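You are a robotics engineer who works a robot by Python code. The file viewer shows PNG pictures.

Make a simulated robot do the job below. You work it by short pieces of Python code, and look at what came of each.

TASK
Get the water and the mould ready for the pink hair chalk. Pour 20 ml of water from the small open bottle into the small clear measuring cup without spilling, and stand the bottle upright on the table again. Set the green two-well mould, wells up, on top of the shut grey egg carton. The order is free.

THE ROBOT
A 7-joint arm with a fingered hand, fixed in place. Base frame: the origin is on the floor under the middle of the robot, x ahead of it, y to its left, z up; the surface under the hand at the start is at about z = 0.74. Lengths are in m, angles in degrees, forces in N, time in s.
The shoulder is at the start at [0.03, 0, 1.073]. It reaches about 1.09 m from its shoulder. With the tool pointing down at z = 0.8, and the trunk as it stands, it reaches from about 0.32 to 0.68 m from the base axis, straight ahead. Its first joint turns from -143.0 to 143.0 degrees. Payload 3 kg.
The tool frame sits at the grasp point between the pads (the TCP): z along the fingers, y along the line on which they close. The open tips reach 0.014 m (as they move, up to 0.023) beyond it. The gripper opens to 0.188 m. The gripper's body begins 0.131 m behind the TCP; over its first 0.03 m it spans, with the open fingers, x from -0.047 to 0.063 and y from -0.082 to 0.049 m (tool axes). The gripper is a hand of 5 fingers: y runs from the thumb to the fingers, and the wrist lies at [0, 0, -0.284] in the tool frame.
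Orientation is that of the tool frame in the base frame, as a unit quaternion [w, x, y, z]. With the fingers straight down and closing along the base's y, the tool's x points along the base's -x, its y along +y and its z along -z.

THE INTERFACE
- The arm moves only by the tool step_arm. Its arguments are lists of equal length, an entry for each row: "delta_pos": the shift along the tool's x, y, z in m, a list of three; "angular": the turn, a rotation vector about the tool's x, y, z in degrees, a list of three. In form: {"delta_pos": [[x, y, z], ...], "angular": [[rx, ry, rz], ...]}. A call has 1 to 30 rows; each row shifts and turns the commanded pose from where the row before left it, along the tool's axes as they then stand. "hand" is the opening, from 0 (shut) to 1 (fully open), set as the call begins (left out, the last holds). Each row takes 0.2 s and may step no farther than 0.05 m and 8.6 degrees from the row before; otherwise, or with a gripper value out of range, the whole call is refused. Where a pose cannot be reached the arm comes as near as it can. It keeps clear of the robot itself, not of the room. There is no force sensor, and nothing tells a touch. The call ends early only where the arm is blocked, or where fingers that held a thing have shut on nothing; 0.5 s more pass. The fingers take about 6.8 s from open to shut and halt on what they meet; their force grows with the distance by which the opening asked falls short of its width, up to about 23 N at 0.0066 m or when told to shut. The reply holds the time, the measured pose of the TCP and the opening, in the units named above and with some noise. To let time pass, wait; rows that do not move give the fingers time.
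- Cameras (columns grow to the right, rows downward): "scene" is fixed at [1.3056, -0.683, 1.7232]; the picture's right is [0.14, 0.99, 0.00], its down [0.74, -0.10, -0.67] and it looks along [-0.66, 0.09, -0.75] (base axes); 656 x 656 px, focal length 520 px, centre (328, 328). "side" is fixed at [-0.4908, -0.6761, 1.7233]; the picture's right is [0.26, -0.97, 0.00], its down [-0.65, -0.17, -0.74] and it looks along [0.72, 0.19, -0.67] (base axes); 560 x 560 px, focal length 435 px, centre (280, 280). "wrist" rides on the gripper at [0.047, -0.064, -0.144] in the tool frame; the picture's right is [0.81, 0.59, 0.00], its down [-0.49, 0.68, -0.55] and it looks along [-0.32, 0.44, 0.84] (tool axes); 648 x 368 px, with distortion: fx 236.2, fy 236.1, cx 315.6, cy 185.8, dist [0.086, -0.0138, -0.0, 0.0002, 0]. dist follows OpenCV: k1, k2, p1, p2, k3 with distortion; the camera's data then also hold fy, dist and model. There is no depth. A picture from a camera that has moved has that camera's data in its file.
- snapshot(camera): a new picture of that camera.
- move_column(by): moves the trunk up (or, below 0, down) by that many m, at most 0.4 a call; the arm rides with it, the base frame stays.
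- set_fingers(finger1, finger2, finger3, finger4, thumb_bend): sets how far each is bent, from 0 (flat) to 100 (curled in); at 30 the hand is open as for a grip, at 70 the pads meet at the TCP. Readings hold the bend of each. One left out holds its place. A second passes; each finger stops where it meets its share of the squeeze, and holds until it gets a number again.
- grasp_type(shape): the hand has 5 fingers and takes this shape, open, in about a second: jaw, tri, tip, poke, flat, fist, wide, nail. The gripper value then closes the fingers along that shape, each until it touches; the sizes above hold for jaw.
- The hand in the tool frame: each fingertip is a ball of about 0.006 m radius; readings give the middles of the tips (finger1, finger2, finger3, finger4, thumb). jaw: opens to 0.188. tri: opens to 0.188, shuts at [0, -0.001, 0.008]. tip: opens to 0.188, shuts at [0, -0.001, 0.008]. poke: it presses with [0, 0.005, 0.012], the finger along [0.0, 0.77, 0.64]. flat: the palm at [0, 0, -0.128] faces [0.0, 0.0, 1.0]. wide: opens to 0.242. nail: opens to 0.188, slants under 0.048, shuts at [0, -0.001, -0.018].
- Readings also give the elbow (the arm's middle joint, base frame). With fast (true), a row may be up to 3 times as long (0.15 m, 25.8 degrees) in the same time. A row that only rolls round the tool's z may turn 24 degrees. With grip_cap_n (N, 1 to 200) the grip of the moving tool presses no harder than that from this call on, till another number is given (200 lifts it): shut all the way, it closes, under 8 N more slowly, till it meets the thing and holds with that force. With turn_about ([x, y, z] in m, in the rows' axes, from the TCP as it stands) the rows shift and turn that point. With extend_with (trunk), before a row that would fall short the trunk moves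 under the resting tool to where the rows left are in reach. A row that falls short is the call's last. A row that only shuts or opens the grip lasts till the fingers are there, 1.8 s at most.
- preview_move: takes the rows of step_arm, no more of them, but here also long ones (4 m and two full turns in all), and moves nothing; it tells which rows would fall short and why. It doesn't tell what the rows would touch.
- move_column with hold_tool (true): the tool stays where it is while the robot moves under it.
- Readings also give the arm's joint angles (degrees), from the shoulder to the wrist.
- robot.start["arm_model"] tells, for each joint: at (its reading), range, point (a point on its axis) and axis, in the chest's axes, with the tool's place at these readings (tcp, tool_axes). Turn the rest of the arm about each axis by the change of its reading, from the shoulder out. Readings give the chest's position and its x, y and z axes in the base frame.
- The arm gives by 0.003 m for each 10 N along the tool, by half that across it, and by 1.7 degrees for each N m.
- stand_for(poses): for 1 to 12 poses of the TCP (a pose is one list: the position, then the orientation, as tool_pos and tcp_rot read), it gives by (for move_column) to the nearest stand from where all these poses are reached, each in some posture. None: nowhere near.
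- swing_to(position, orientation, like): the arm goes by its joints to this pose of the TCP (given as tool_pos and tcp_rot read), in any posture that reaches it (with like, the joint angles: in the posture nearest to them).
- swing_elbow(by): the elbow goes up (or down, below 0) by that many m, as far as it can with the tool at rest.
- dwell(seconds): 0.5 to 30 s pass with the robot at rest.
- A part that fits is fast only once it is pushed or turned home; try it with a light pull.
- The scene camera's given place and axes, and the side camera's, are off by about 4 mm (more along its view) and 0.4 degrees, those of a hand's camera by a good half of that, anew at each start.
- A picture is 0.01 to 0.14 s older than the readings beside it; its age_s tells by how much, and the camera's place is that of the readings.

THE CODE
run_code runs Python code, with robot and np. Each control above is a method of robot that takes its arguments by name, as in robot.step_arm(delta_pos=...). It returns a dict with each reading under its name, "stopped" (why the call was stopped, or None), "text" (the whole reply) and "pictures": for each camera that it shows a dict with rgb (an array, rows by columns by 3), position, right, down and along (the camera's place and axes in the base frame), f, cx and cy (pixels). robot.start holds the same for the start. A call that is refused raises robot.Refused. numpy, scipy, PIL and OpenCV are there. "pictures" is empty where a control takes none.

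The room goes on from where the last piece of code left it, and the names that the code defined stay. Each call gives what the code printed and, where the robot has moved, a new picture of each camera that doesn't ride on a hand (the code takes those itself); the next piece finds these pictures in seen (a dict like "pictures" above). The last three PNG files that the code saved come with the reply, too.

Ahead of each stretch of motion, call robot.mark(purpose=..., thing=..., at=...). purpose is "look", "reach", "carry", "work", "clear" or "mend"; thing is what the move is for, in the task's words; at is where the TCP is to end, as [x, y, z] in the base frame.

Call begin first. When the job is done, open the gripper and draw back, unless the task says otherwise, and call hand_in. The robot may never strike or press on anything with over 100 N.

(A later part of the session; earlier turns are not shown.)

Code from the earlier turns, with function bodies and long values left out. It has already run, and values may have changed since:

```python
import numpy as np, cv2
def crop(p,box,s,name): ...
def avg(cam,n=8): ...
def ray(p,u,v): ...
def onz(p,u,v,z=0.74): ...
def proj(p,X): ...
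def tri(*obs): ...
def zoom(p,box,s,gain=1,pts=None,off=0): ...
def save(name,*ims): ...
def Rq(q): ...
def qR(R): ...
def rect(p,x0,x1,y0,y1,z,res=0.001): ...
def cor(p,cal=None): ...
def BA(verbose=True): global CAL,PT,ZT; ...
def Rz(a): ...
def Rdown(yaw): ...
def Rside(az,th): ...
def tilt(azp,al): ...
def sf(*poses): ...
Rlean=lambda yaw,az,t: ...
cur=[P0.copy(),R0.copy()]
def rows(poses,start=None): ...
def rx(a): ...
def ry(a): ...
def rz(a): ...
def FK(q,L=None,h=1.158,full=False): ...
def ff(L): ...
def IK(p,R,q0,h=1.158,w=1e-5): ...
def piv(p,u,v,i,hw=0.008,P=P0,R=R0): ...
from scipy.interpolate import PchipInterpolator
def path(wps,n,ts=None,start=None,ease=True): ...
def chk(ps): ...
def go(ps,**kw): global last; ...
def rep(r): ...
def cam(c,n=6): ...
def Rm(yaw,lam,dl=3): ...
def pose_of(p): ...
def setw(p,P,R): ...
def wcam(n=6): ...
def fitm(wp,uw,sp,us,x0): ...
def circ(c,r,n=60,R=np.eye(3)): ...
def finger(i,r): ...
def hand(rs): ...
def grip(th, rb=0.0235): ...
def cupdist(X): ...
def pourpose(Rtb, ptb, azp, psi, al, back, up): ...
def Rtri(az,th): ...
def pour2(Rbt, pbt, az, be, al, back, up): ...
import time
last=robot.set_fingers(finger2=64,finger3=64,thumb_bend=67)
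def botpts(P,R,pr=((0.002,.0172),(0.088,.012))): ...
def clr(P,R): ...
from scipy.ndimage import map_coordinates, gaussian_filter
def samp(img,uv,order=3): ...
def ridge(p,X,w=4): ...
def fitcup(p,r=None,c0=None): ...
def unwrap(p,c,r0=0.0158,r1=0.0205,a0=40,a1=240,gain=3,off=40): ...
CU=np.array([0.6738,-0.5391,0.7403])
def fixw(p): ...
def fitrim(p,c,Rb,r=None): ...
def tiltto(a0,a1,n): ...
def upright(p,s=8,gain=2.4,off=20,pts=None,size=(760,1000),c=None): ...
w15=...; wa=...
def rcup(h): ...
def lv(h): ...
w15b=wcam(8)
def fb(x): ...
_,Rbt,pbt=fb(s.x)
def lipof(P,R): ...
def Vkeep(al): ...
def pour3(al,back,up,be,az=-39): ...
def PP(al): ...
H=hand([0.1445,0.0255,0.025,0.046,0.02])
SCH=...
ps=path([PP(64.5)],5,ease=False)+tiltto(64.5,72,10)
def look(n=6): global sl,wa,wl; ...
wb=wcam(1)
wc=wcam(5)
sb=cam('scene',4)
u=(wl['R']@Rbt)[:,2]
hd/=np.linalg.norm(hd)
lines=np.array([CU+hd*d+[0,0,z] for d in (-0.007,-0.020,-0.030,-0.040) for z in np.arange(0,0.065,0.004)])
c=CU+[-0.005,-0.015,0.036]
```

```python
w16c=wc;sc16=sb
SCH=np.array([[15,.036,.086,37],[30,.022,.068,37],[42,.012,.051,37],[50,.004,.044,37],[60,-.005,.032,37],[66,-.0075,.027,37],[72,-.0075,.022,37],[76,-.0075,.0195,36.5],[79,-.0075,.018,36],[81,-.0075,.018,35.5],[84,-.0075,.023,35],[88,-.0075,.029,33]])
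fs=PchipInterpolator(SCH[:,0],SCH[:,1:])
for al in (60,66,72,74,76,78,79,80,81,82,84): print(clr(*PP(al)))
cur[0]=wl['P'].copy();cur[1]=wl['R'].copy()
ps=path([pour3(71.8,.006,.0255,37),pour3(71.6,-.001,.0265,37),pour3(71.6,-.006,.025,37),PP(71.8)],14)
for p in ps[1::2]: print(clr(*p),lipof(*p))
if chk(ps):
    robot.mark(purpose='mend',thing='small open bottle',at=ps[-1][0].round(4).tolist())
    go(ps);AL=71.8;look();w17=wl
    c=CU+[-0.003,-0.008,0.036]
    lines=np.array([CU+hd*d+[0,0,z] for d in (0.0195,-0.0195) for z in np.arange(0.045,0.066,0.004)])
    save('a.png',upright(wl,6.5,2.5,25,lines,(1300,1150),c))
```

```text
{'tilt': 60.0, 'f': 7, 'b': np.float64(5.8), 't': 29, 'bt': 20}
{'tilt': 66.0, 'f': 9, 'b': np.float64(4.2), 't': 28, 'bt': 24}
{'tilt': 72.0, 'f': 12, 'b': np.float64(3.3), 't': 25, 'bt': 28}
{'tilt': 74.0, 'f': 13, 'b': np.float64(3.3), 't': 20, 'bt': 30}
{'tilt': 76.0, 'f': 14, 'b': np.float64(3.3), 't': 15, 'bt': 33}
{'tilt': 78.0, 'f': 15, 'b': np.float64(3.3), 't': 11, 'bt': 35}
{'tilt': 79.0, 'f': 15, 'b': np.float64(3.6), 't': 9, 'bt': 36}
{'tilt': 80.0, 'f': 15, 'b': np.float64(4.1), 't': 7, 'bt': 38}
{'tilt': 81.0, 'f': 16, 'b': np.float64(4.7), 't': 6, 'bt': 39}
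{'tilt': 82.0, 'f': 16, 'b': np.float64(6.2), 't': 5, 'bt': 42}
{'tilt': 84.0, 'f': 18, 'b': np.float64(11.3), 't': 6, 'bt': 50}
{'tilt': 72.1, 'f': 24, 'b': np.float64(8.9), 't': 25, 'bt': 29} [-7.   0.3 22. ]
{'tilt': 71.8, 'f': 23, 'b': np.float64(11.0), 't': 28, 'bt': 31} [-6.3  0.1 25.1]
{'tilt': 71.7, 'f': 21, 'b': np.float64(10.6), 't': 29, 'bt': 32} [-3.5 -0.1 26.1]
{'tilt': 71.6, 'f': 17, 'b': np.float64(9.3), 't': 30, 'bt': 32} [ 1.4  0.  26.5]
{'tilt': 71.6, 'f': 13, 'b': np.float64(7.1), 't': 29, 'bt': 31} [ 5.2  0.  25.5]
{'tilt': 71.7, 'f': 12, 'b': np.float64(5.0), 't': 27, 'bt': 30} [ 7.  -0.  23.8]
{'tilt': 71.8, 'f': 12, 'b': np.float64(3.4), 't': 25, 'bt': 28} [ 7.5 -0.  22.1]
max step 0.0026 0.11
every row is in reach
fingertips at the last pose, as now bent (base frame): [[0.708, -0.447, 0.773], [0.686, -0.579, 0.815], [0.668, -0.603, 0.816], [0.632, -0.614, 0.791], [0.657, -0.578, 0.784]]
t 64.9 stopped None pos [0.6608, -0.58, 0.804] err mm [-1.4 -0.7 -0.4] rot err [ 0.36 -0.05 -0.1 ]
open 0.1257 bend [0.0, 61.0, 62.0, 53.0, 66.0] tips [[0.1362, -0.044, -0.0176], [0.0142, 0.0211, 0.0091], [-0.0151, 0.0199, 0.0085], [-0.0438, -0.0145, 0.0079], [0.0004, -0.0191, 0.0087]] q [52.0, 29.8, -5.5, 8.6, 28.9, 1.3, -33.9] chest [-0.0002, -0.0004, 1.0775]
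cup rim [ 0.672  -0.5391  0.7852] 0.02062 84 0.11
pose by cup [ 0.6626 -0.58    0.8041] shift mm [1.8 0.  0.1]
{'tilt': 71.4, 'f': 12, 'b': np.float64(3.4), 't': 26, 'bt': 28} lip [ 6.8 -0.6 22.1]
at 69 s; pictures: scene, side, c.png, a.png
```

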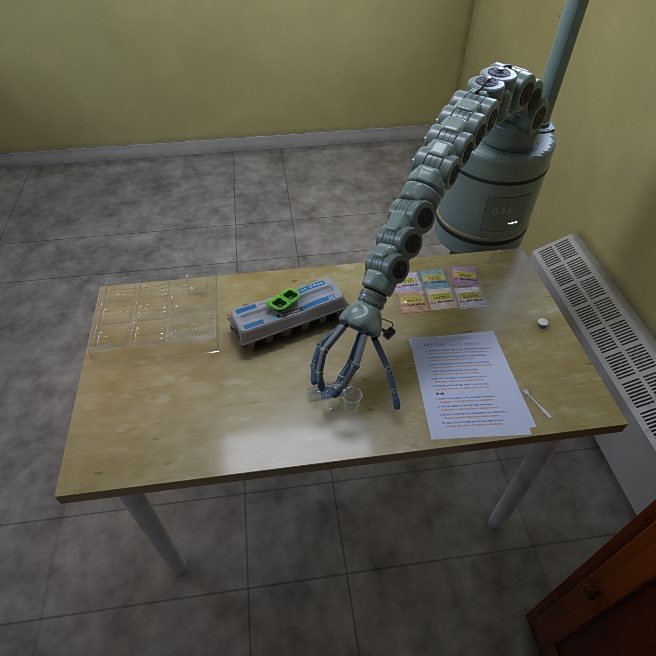

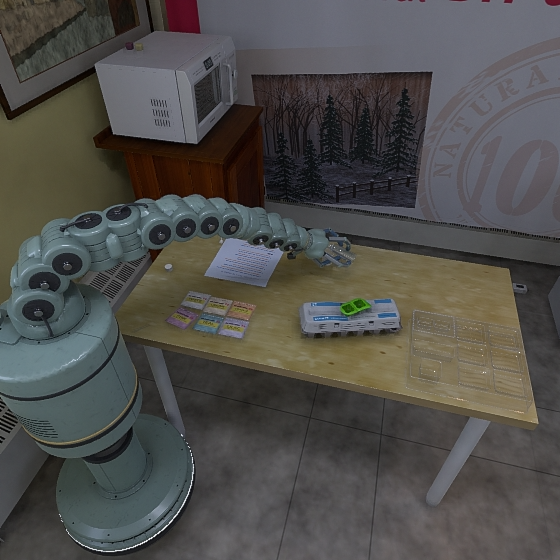

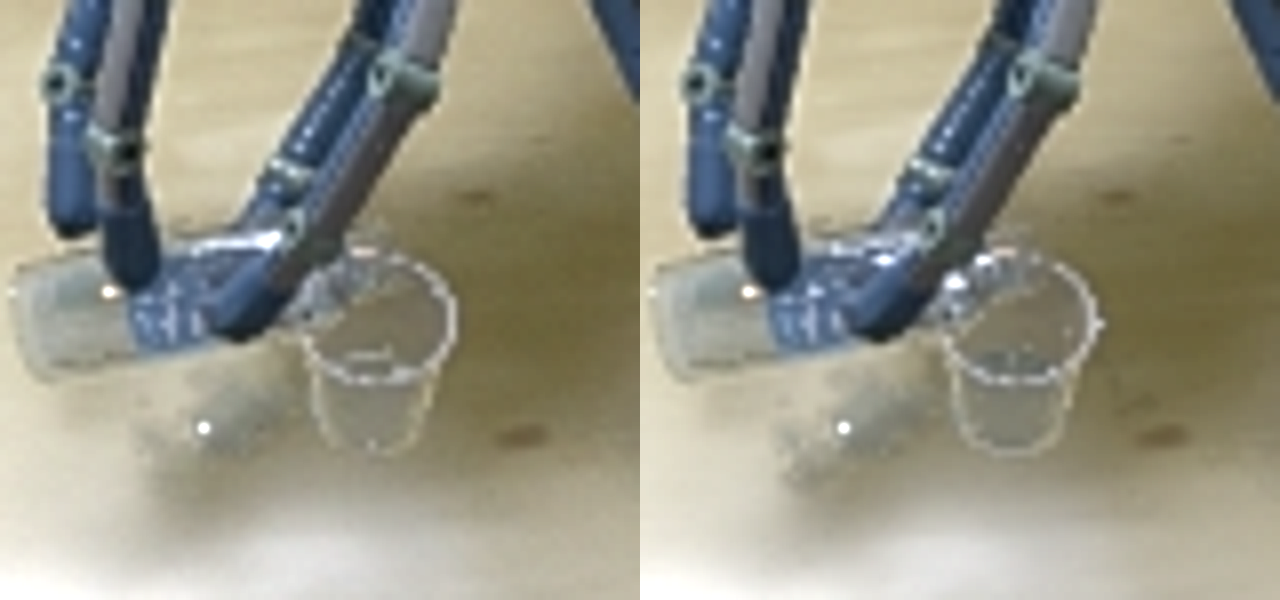

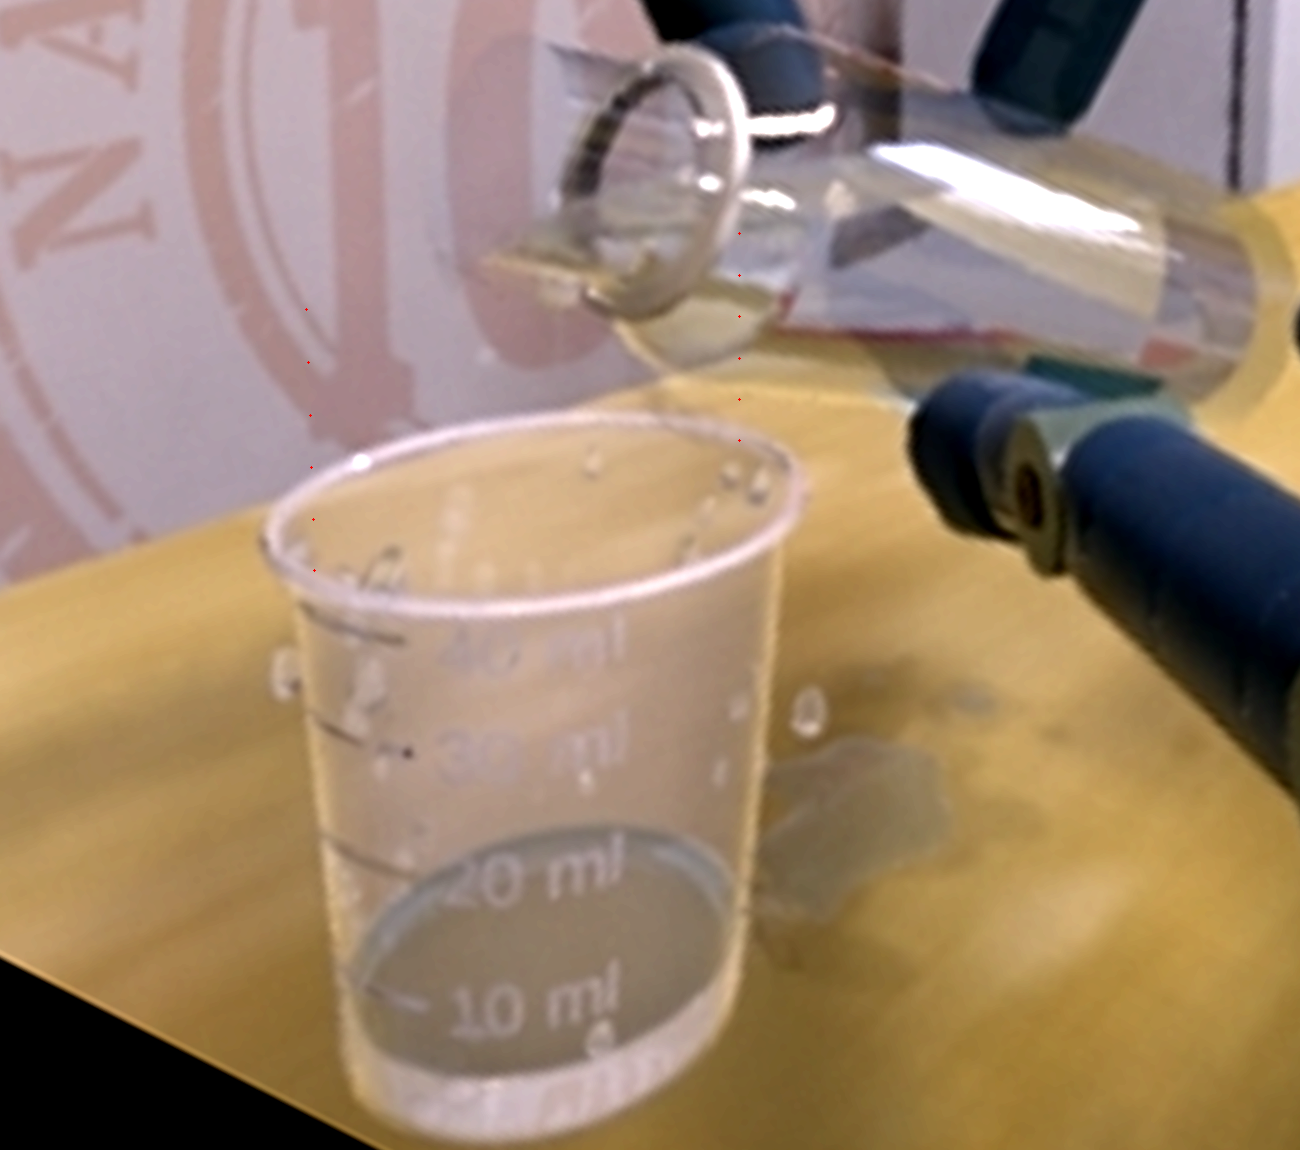

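```python
wc=wcam(6);setw(wc,wl['P'],wl['R']);sb=cam('scene',4);w17c=wc
save('a.png',upright(wa,5.5,2.5,25,None,(800,1050),CU+[0,-0.004,0.04]),upright(wc,5.5,2.5,25,lv(0.006),(800,1050),CU+[0,-0.004,0.04]))
save('c.png',*[np.clip((rect(cor(p),0.62,0.73,-0.62,-0.49,0.7405,0.00025).astype(float)-30)*2.6,0,255).astype(np.uint8) for p in (w16c,wc,sb)])
im,_=unwrap(w15b,CU+[0,0,.045],0.0158,0.0198,gain=3,off=35);im2,_=unwrap(wc,CU+[0,0,.045],0.0158,0.0198,gain=3,off=35);save('b.png',im,im2)
```

```text
at 69 s; pictures: a.png, c.png, b.png
```

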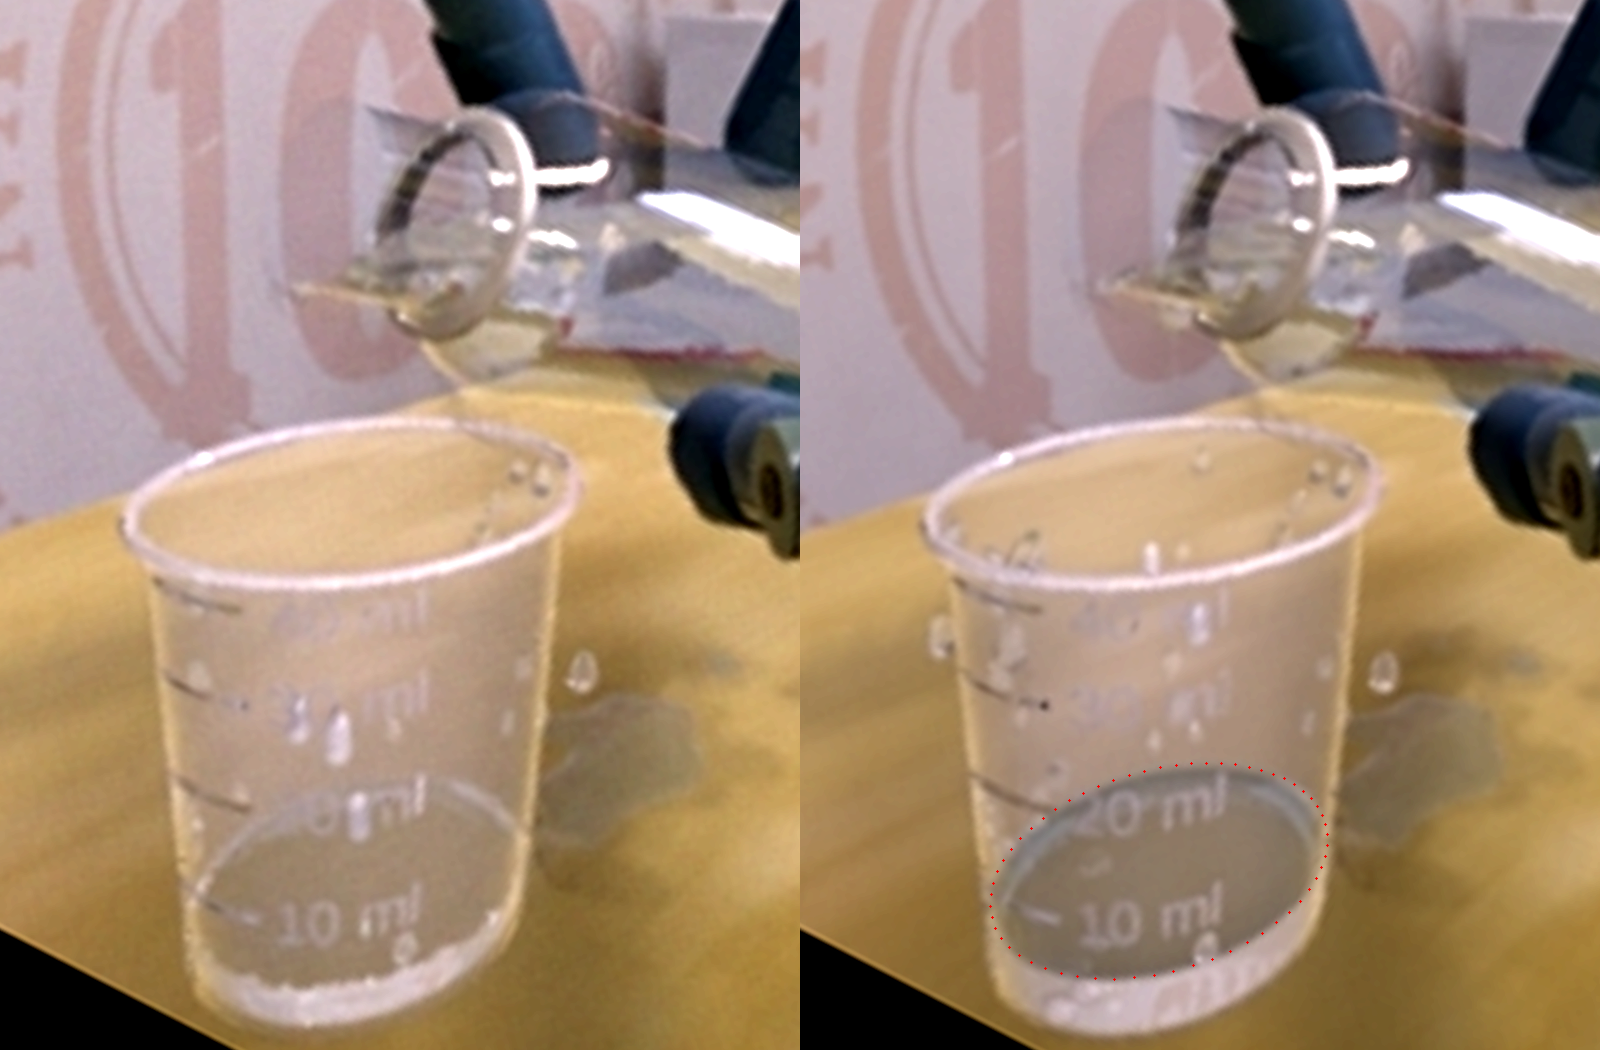

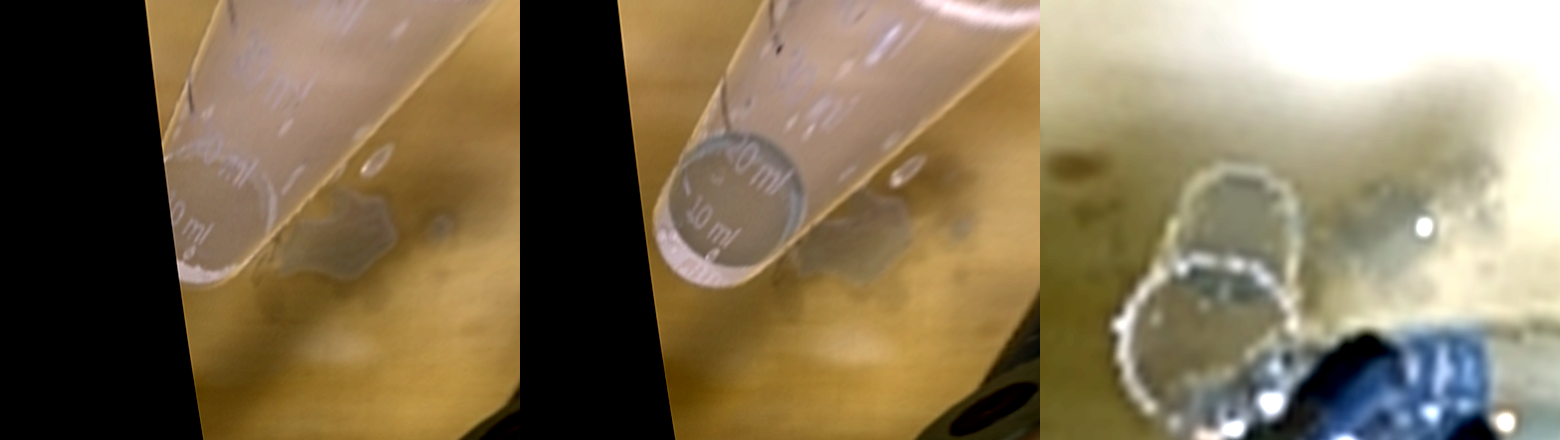

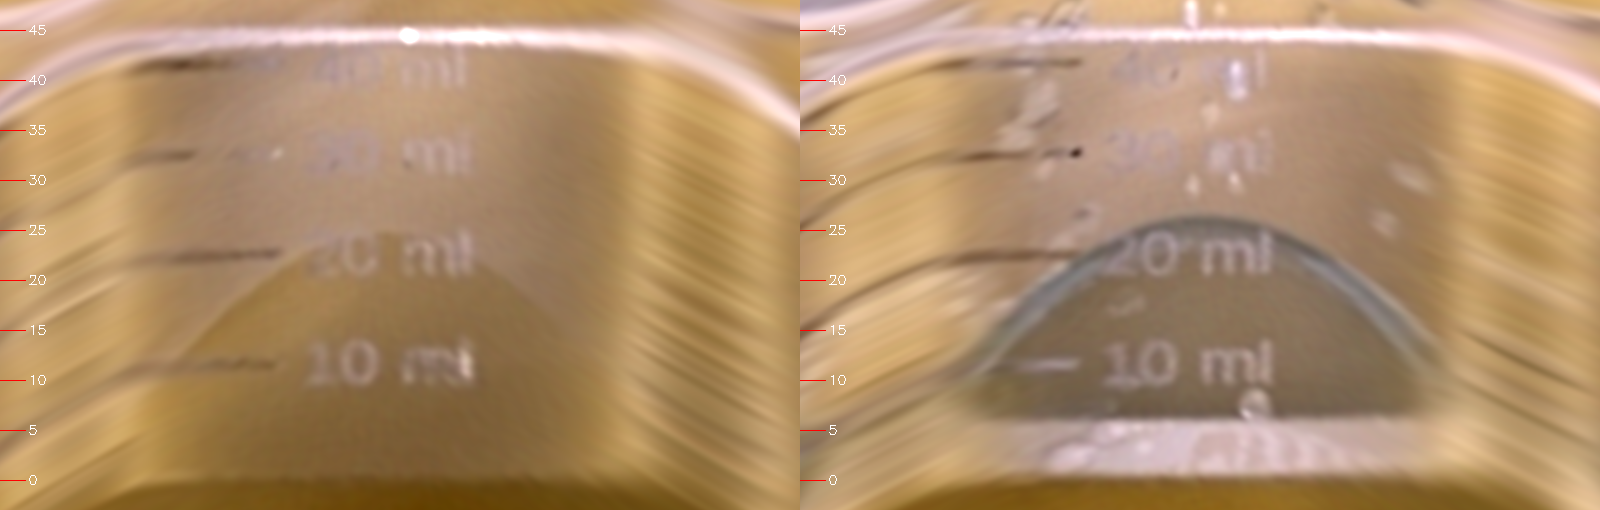

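```python
SCH=np.array([[15,.036,.086,37],[30,.022,.068,37],[42,.012,.051,37],[50,.004,.044,37],[60,-.004,.032,37],[66,-.0055,.026,37],[72,-.0055,.021,37],[74,-.005,.0192,36.8],[76,-.0045,.018,36.5],[79,-.004,.0165,36],[81,-.004,.017,35.5],[84,-.004,.023,35],[88,-.004,.029,33]])
fs=PchipInterpolator(SCH[:,0],SCH[:,1:])
cur[0]=wl['P'].copy();cur[1]=wl['R'].copy()
ps=[( (cur[0]+PP(71.6)[0])/2,PP(71.5)[1])]+tiltto(71.5,76.2,9)
for p in ps[::3]: print(clr(*p),lipof(*p))
def look2(nb=6):
    global wl,burst,sl
    burst=[wcam(1) for _ in range(nb)]; time.sleep(2.5)
    wl=fixw(wcam(4));sl=cam('scene',3)
    for b in burst: setw(b,wl['P'],wl['R'])
    print(clr(wl['P'],wl['R']),'lip',lipof(wl['P'],wl['R']))
    c=CU+[0,-0.003,0.040]
    save('a.png',*[upright(b,3.4,2.5,25,None,(400,680),c) for b in burst[:4]])
    save('b.png',upright(wl,5,2.5,25,None,(800,1000),c),np.vstack([unwrap(wl,CU+[0,0,.045],0.0158,0.0198,gain=2.8,off=35)[0],zoom(sl,(302,365,402,425),8,1.6)]))
if chk(ps):
    robot.mark(purpose='work',thing='small open bottle',at=PP(79)[0].round(4).tolist())
    go(ps);AL=76.2;look2();w18=wl
```

```text
{'tilt': 71.5, 'f': 13, 'b': np.float64(3.3), 't': 25, 'bt': 27} [ 6.1 -0.4 21.8]
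{'tilt': 72.9, 'f': 15, 'b': np.float64(2.8), 't': 21, 'bt': 28} [ 5.3  0.  20.2]
{'tilt': 74.8, 'f': 16, 'b': np.float64(2.5), 't': 16, 'bt': 30} [ 4.8 -0.  18.7]
{'tilt': 76.2, 'f': 17, 'b': np.float64(2.6), 't': 13, 'bt': 31} [ 4.5 -0.  17.9]
max step 0.0008 0.9
every row is in reach
fingertips at the last pose, as now bent (base frame): [[0.699, -0.45, 0.761], [0.688, -0.579, 0.814], [0.671, -0.604, 0.818], [0.636, -0.62, 0.796], [0.657, -0.583, 0.785]]
t 71.1 stopped None pos [0.662, -0.5823, 0.8044] err mm [-2.2  0.7  0.2] rot err [-0.33  0.11 -0.03]
open 0.1257 bend [0.0, 61.0, 62.0, 53.0, 66.0] tips [[0.1362, -0.044, -0.0176], [0.0142, 0.0211, 0.0091], [-0.0151, 0.0199, 0.0085], [-0.0438, -0.0145, 0.0079], [0.0004, -0.0191, 0.0087]] q [52.8, 30.0, -6.0, 8.4, 25.7, 1.0, -37.1] chest [-0.0001, -0.0003, 1.0775]
cup rim [ 0.672  -0.539   0.7855] 0.02062 84 0.11
pose by cup [ 0.6638 -0.5824  0.8042] shift mm [ 1.8 -0.1 -0.2]
{'tilt': 76.5, 'f': 17, 'b': np.float64(2.5), 't': 13, 'bt': 32} lip [ 5.   0.4 17.7]
at 76 s; pictures: scene, side, a.png, b.png
```

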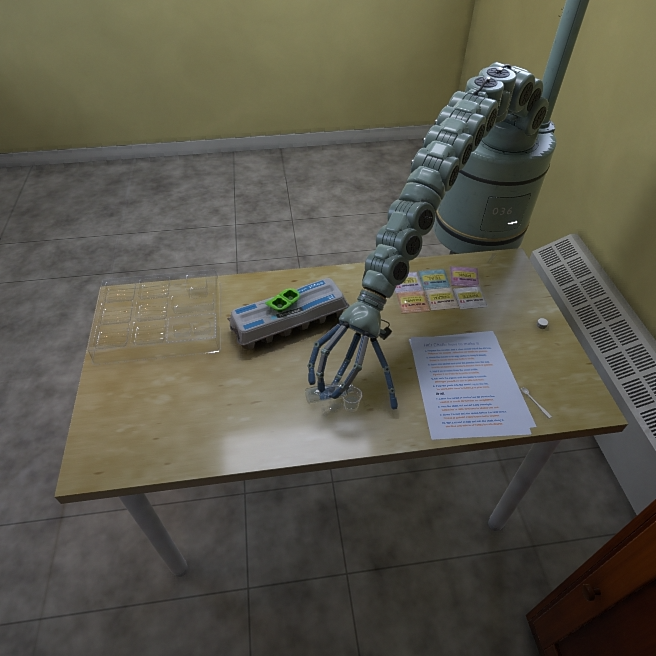

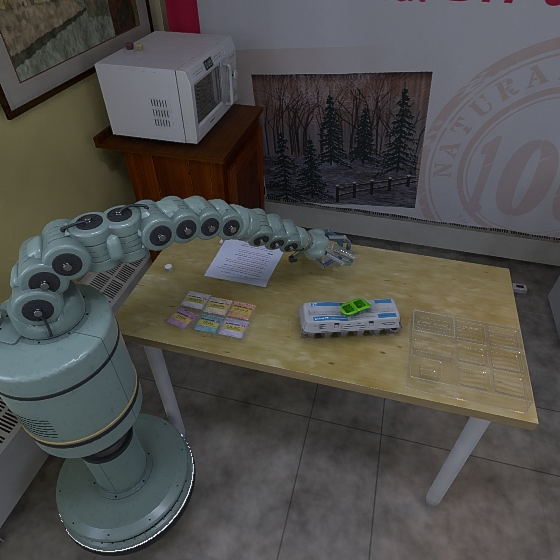

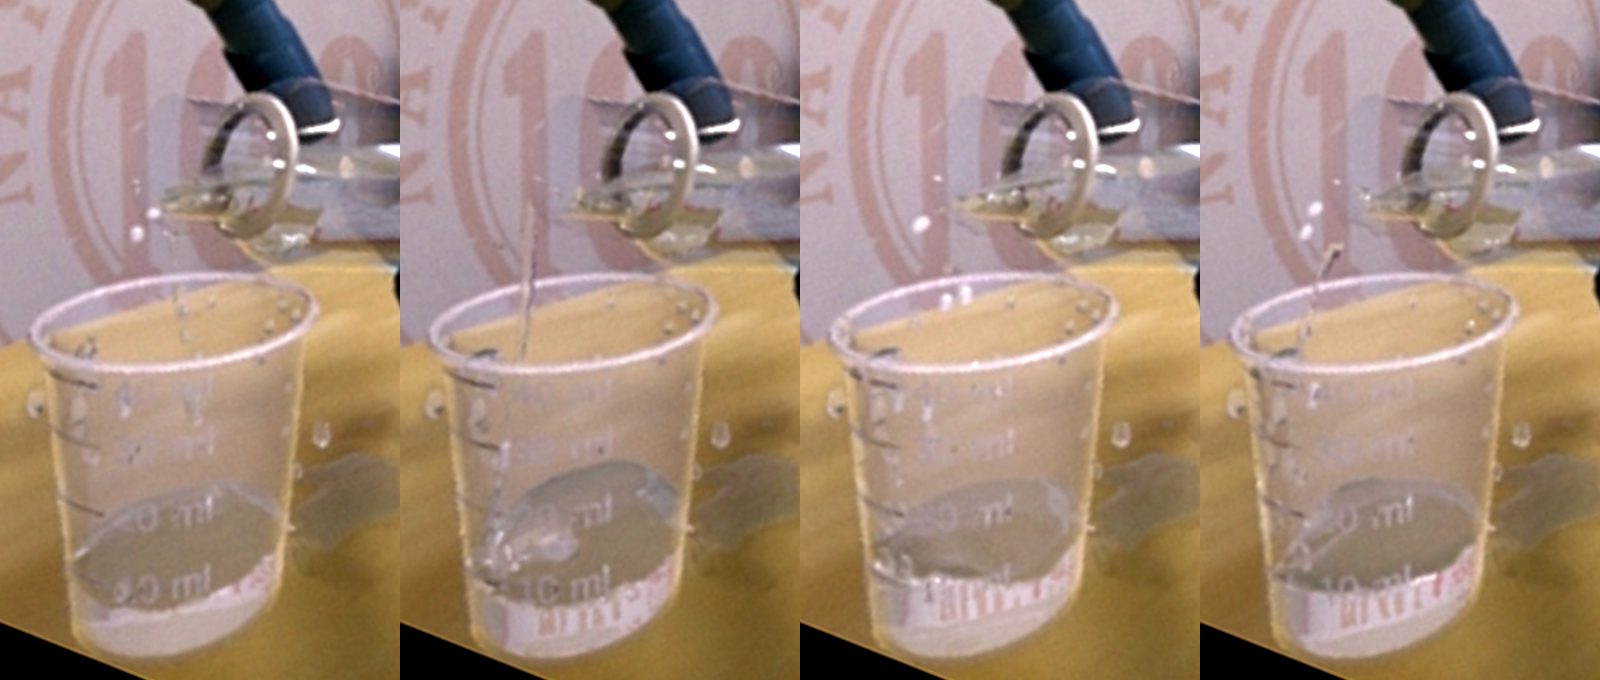

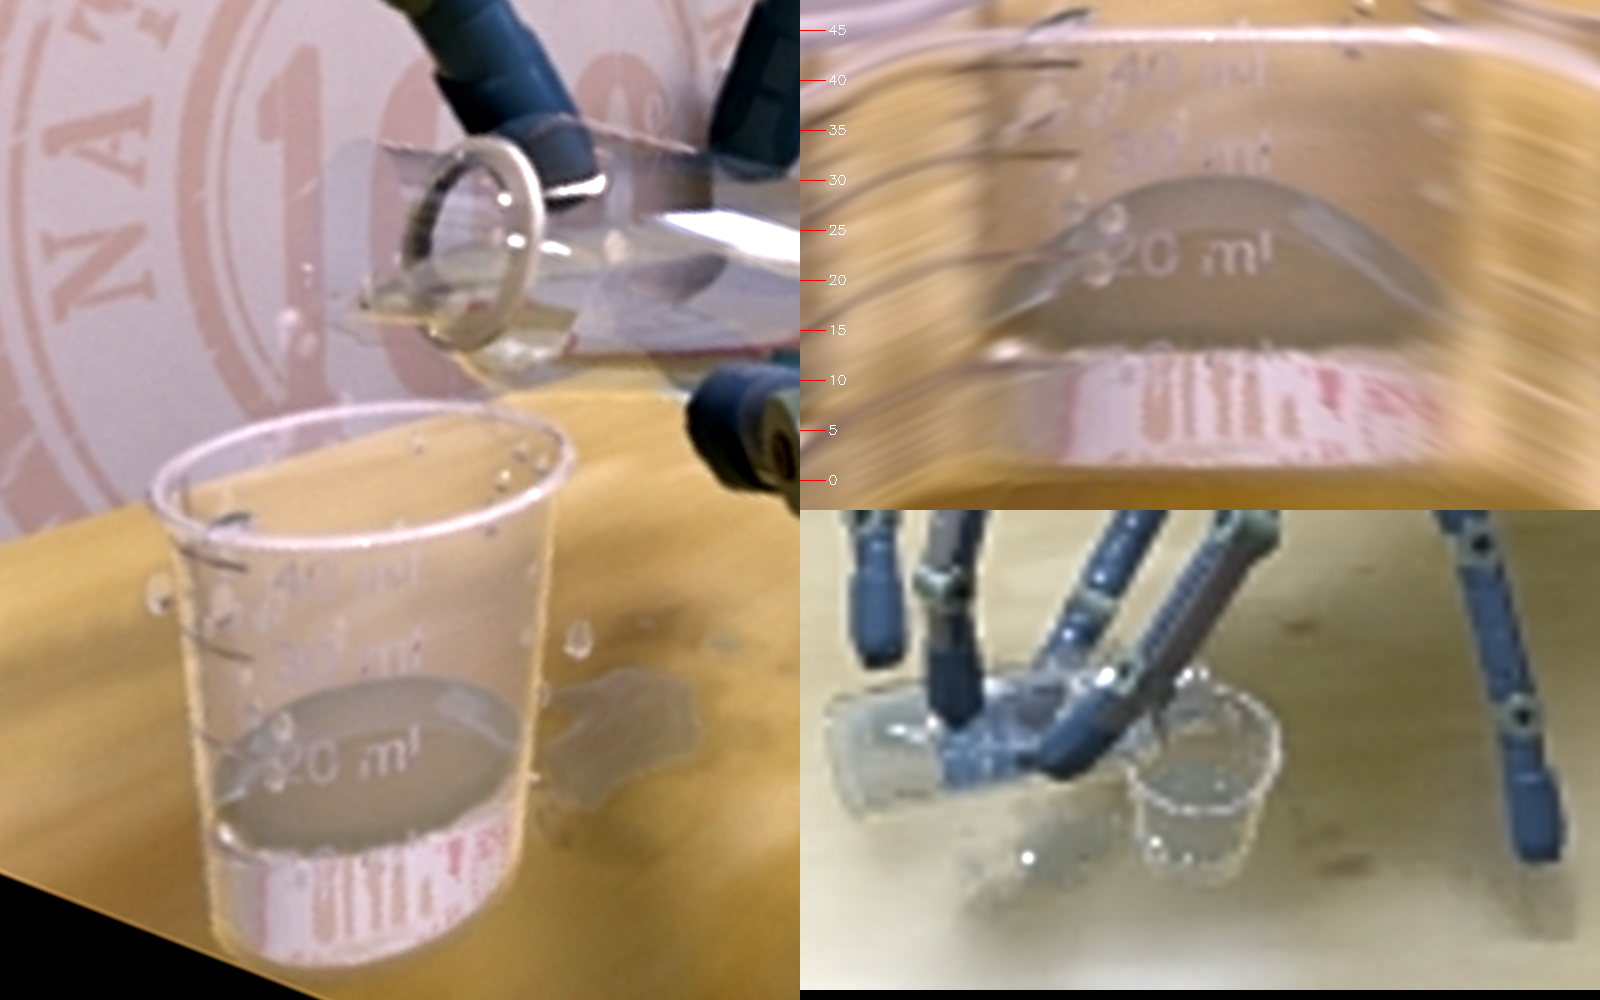

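```python
SCH[8,1]=-.004;SCH[9,1]=-.003;SCH[10,1]=-.003;SCH[11,1]=-.003
fs=PchipInterpolator(SCH[:,0],SCH[:,1:])
cur[0]=wl['P'].copy();cur[1]=wl['R'].copy()
ps=tiltto(76.5,79.2,8)
if chk(ps):
    go(ps);AL=79.2;look2();w19=wl
```

```text
max step 0.0016 0.58
every row is in reach
fingertips at the last pose, as now bent (base frame): [[0.694, -0.453, 0.755], [0.69, -0.58, 0.814], [0.675, -0.605, 0.82], [0.639, -0.624, 0.799], [0.659, -0.586, 0.786]]
t 81.0 stopped None pos [0.6649, -0.5853, 0.8054] err mm [-1.  -0.6 -0.1] rot err [0.27 0.23 0.33]
open 0.1257 bend [0.0, 61.0, 62.0, 53.0, 66.0] tips [[0.1362, -0.044, -0.0176], [0.0142, 0.0211, 0.0091], [-0.0151, 0.0199, 0.0085], [-0.0438, -0.0145, 0.0079], [0.0004, -0.0191, 0.0087]] q [53.1, 30.4, -6.0, 7.7, 23.4, 1.5, -39.2] chest [-0.0, -0.0002, 1.0775]
cup rim [ 0.6722 -0.5391  0.7856] 0.02062 78 0.1
pose by cup [ 0.6665 -0.5853  0.8051] shift mm [ 1.6  0.  -0.3]
{'tilt': 78.9, 'f': 19, 'b': np.float64(2.8), 't': 7, 'bt': 34} lip [ 2.5 -0.4 16.3]
at 86 s; pictures: scene, side, a.png, b.png
```

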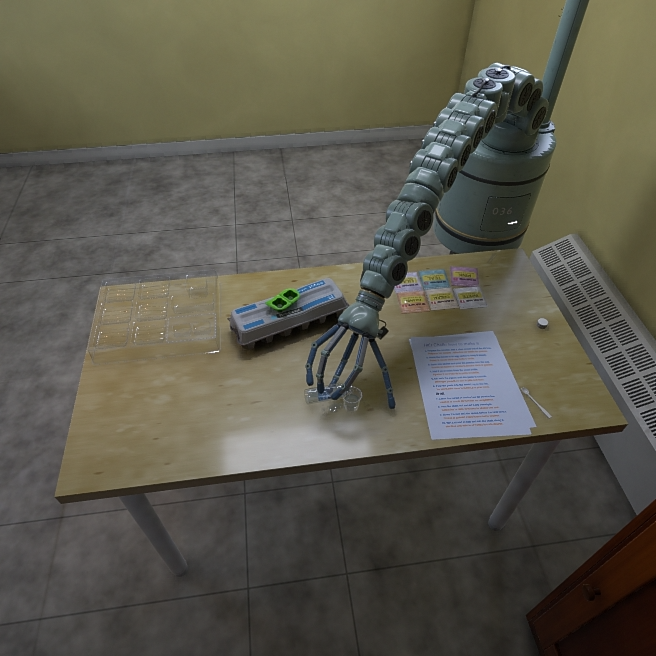

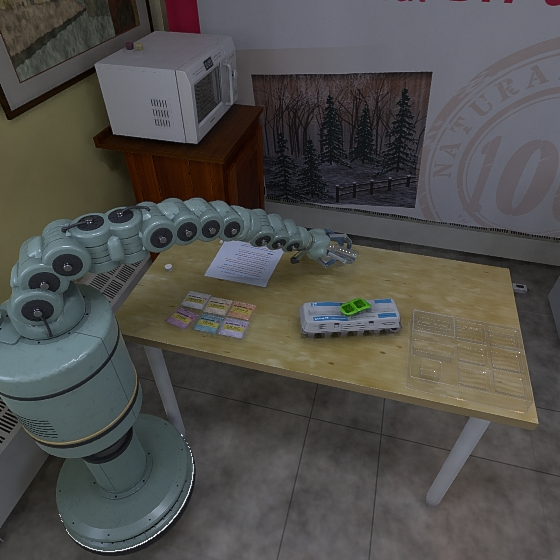

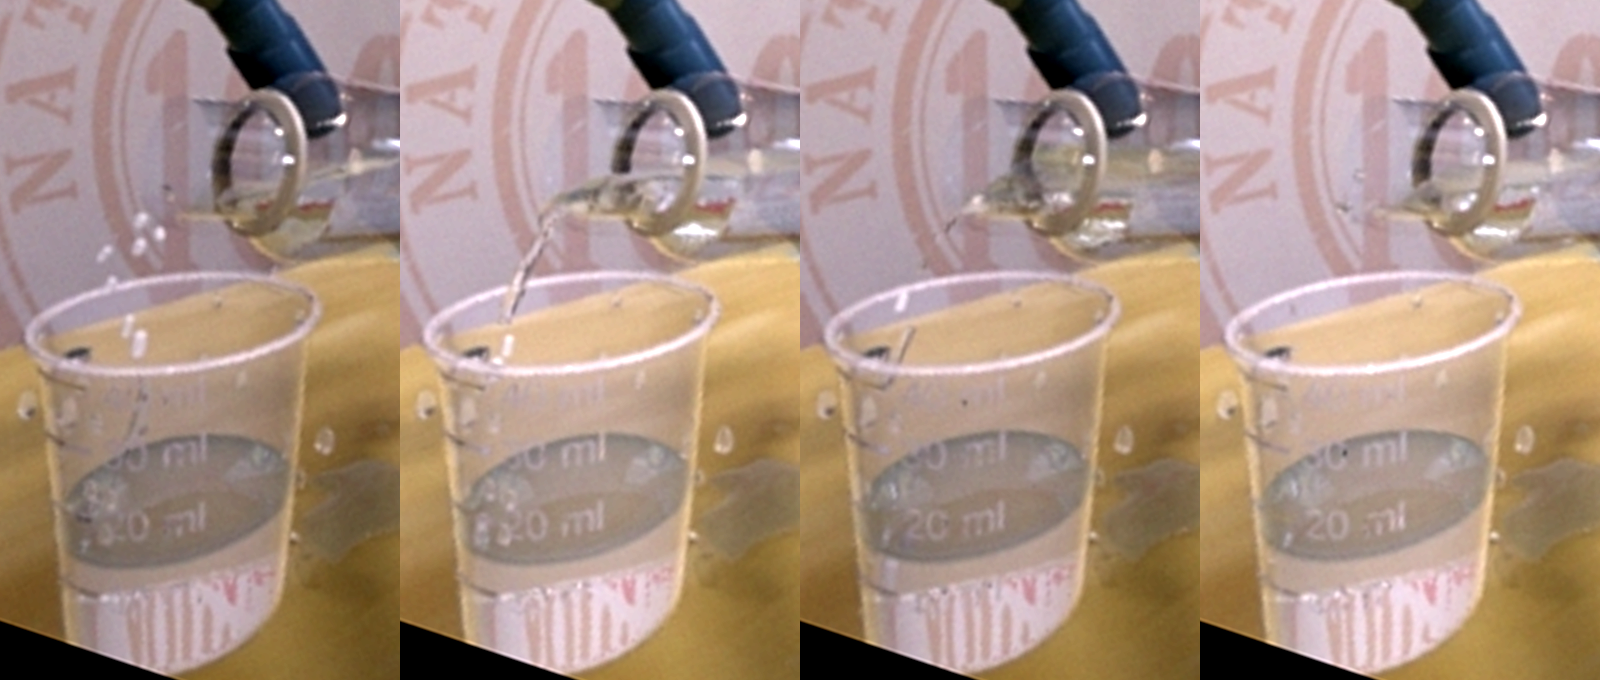

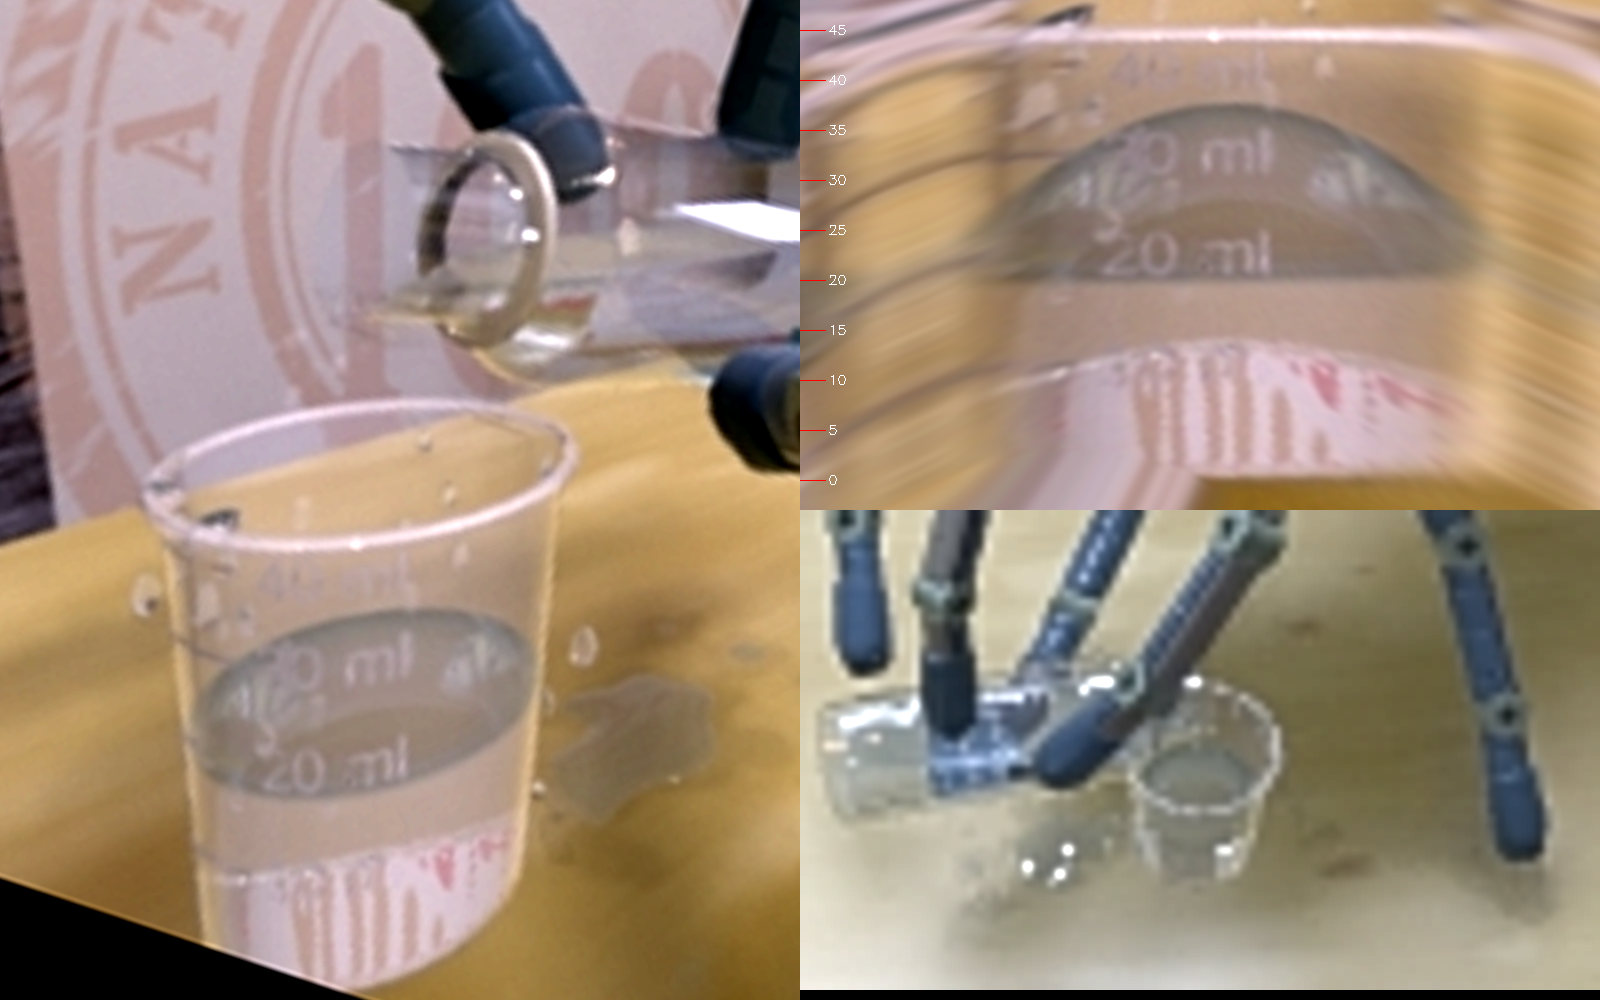

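```python
def level(p):
    im,raw=unwrap(p,CU+[0,0,.045],0.0158,0.0198,gain=2.8,off=35)
    pr=np.median(raw[:,270:560,0],1);d=np.gradient(gaussian_filter(pr,3));hs=48-np.arange(len(pr))*0.1
    m=(hs>17)&(hs<30);h=hs[m][d[m].argmax()];return h,np.interp(h,[0,11.5,22.5,32.6],[0,10,20,30]),im
wc=wcam(5);setw(wc,wl['P'],wl['R'])
print([level(b)[:2] for b in burst+[wl,wc]])
save('b.png',upright(wc,5,2.5,25,lv(level(wc)[0]/1000),(800,1000),CU+[0,-0.003,0.040]),level(wc)[2])
```

```text
[(np.float64(17.099999999999998), np.float64(15.09090909090909)), (np.float64(17.099999999999998), np.float64(15.09090909090909)), (np.float64(17.2), np.float64(15.18181818181818)), (np.float64(17.4), np.float64(15.363636363636363)), (np.float64(17.4), np.float64(15.363636363636363)), (np.float64(17.799999999999997), np.float64(15.727272727272725)), (np.float64(19.9), np.float64(17.636363636363633)), (np.float64(21.099999999999998), np.float64(18.727272727272727))]
at 90 s; pictures: b.png
```

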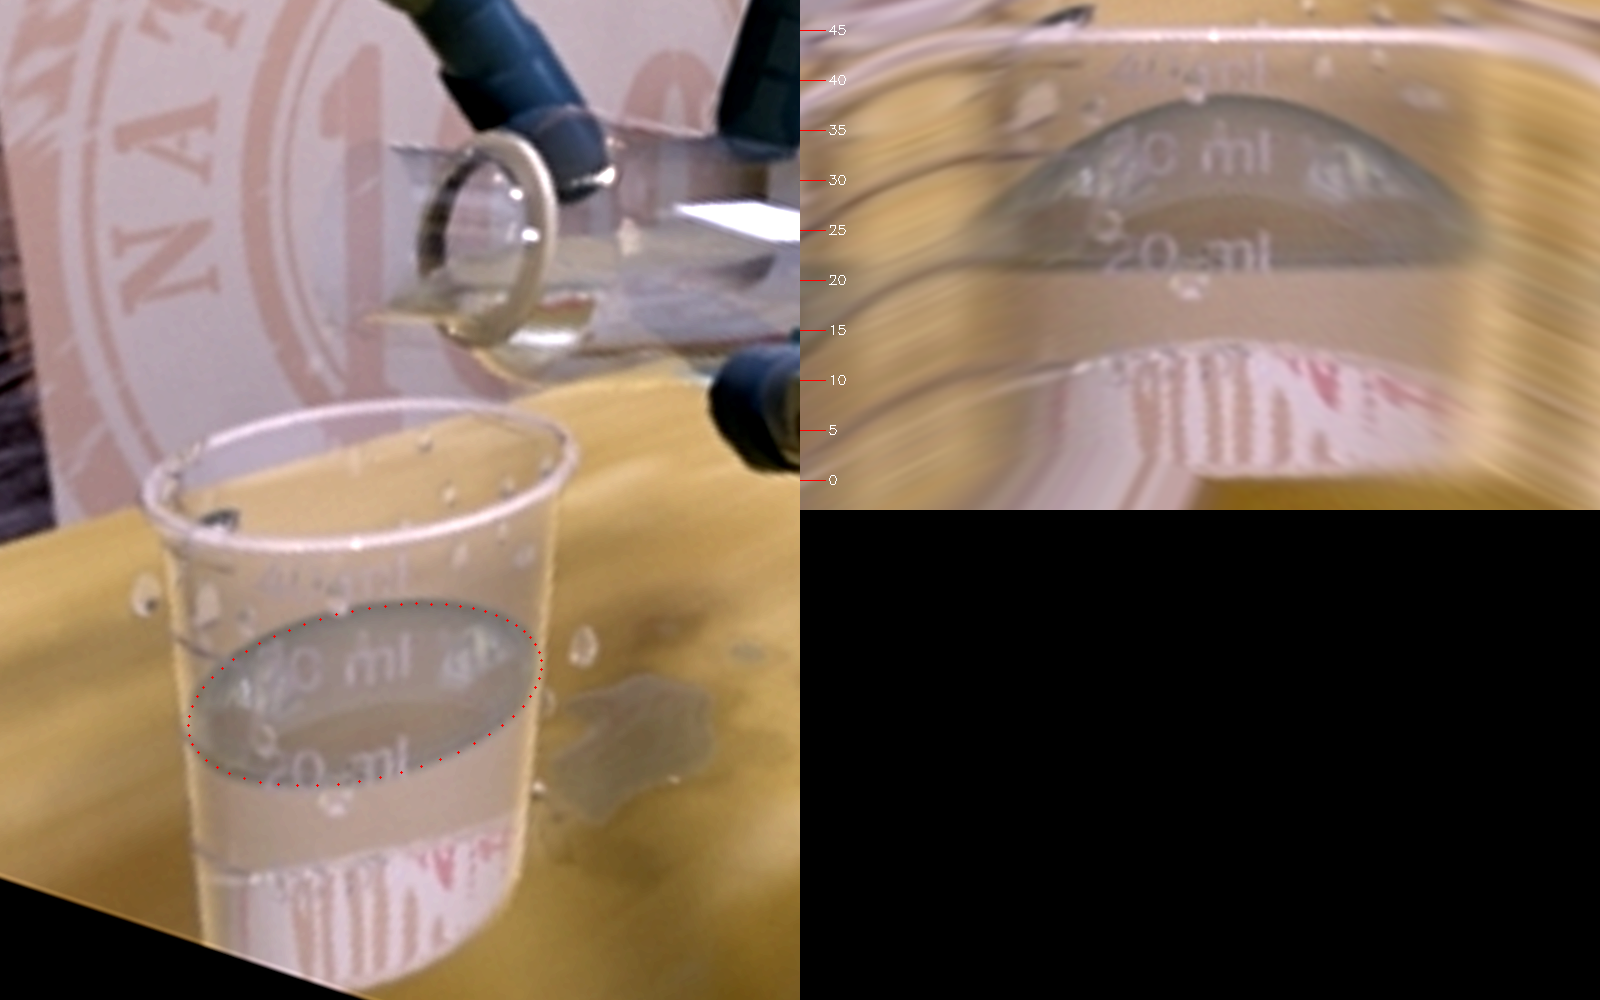

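```python
def qlevel():
    p=wcam(1);setw(p,Pw,Rw)
    hs=np.arange(0.030,0.016,-0.0001);an=np.radians(np.arange(108,180,2.));A,Hh=np.meshgrid(an,hs);r_=0.0158+0.004*Hh/0.045
    uv=proj(cor(p),(np.stack([r_*np.cos(A),r_*np.sin(A),Hh],-1)+CU).reshape(-1,3)).reshape(*A.shape,2)
    pr=np.percentile(samp(p['rgb'][...,0].astype(float),uv,1),30,axis=1);d=np.gradient(gaussian_filter(pr,3));return hs[d.argmax()]*1000
Pw,Rw=wl['P'],wl['R'];cur[0]=Pw.copy();cur[1]=Rw.copy()
h=qlevel();print('start',h)
back=tiltto(79.0,66,9)
if h<22.2:
    go(path([PP(79.4)],3))
    p=fixw(wcam(1));Pw,Rw=p['P'],p['R']
    for i in range(12):
        h=np.mean([qlevel(),qlevel()]);print(round(h,1),end=' ')
        if h>=22.4: break
        robot.dwell(seconds=0.5)
if h>=22.2:
    go(back);AL=66
look2(4);w20=wl;print(level(wl)[:2])
```

```text
start 21.70000000000005
t 92.4 stopped None pos [0.6639, -0.5832, 0.8075] err mm [-2.1  1.5  1.8] rot err [-0.13 -0.28  0.1 ]
open 0.1257 bend [0.0, 61.0, 62.0, 53.0, 66.0] tips [[0.1362, -0.044, -0.0176], [0.0142, 0.0211, 0.0091], [-0.0151, 0.0199, 0.0085], [-0.0438, -0.0145, 0.0079], [0.0004, -0.0191, 0.0087]] q [54.7, 30.3, -7.2, 8.1, 23.8, 0.9, -39.2] chest [-0.0003, -0.0004, 1.0775]
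cup rim [ 0.6721 -0.5383  0.7877] 0.02062 82 0.1
pose by cup [ 0.6656 -0.584   0.8051] shift mm [ 1.7 -0.8 -2.4]
21.1 20.8 21.0 21.1 21.2 21.3 21.2 21.2 21.2 21.2 21.2 21.6 cup rim [ 0.6723 -0.5385  0.7866] 0.02062 76 0.11
pose by cup [ 0.6654 -0.5838  0.8062] shift mm [ 1.5 -0.6 -1.3]
{'tilt': 79.5, 'f': 19, 'b': np.float64(3.4), 't': 7, 'bt': 36} lip [ 3.9  0.7 16.9]
(np.float64(22.7), np.float64(20.198019801980198))
at 102 s; pictures: scene, side, a.png, b.png
```

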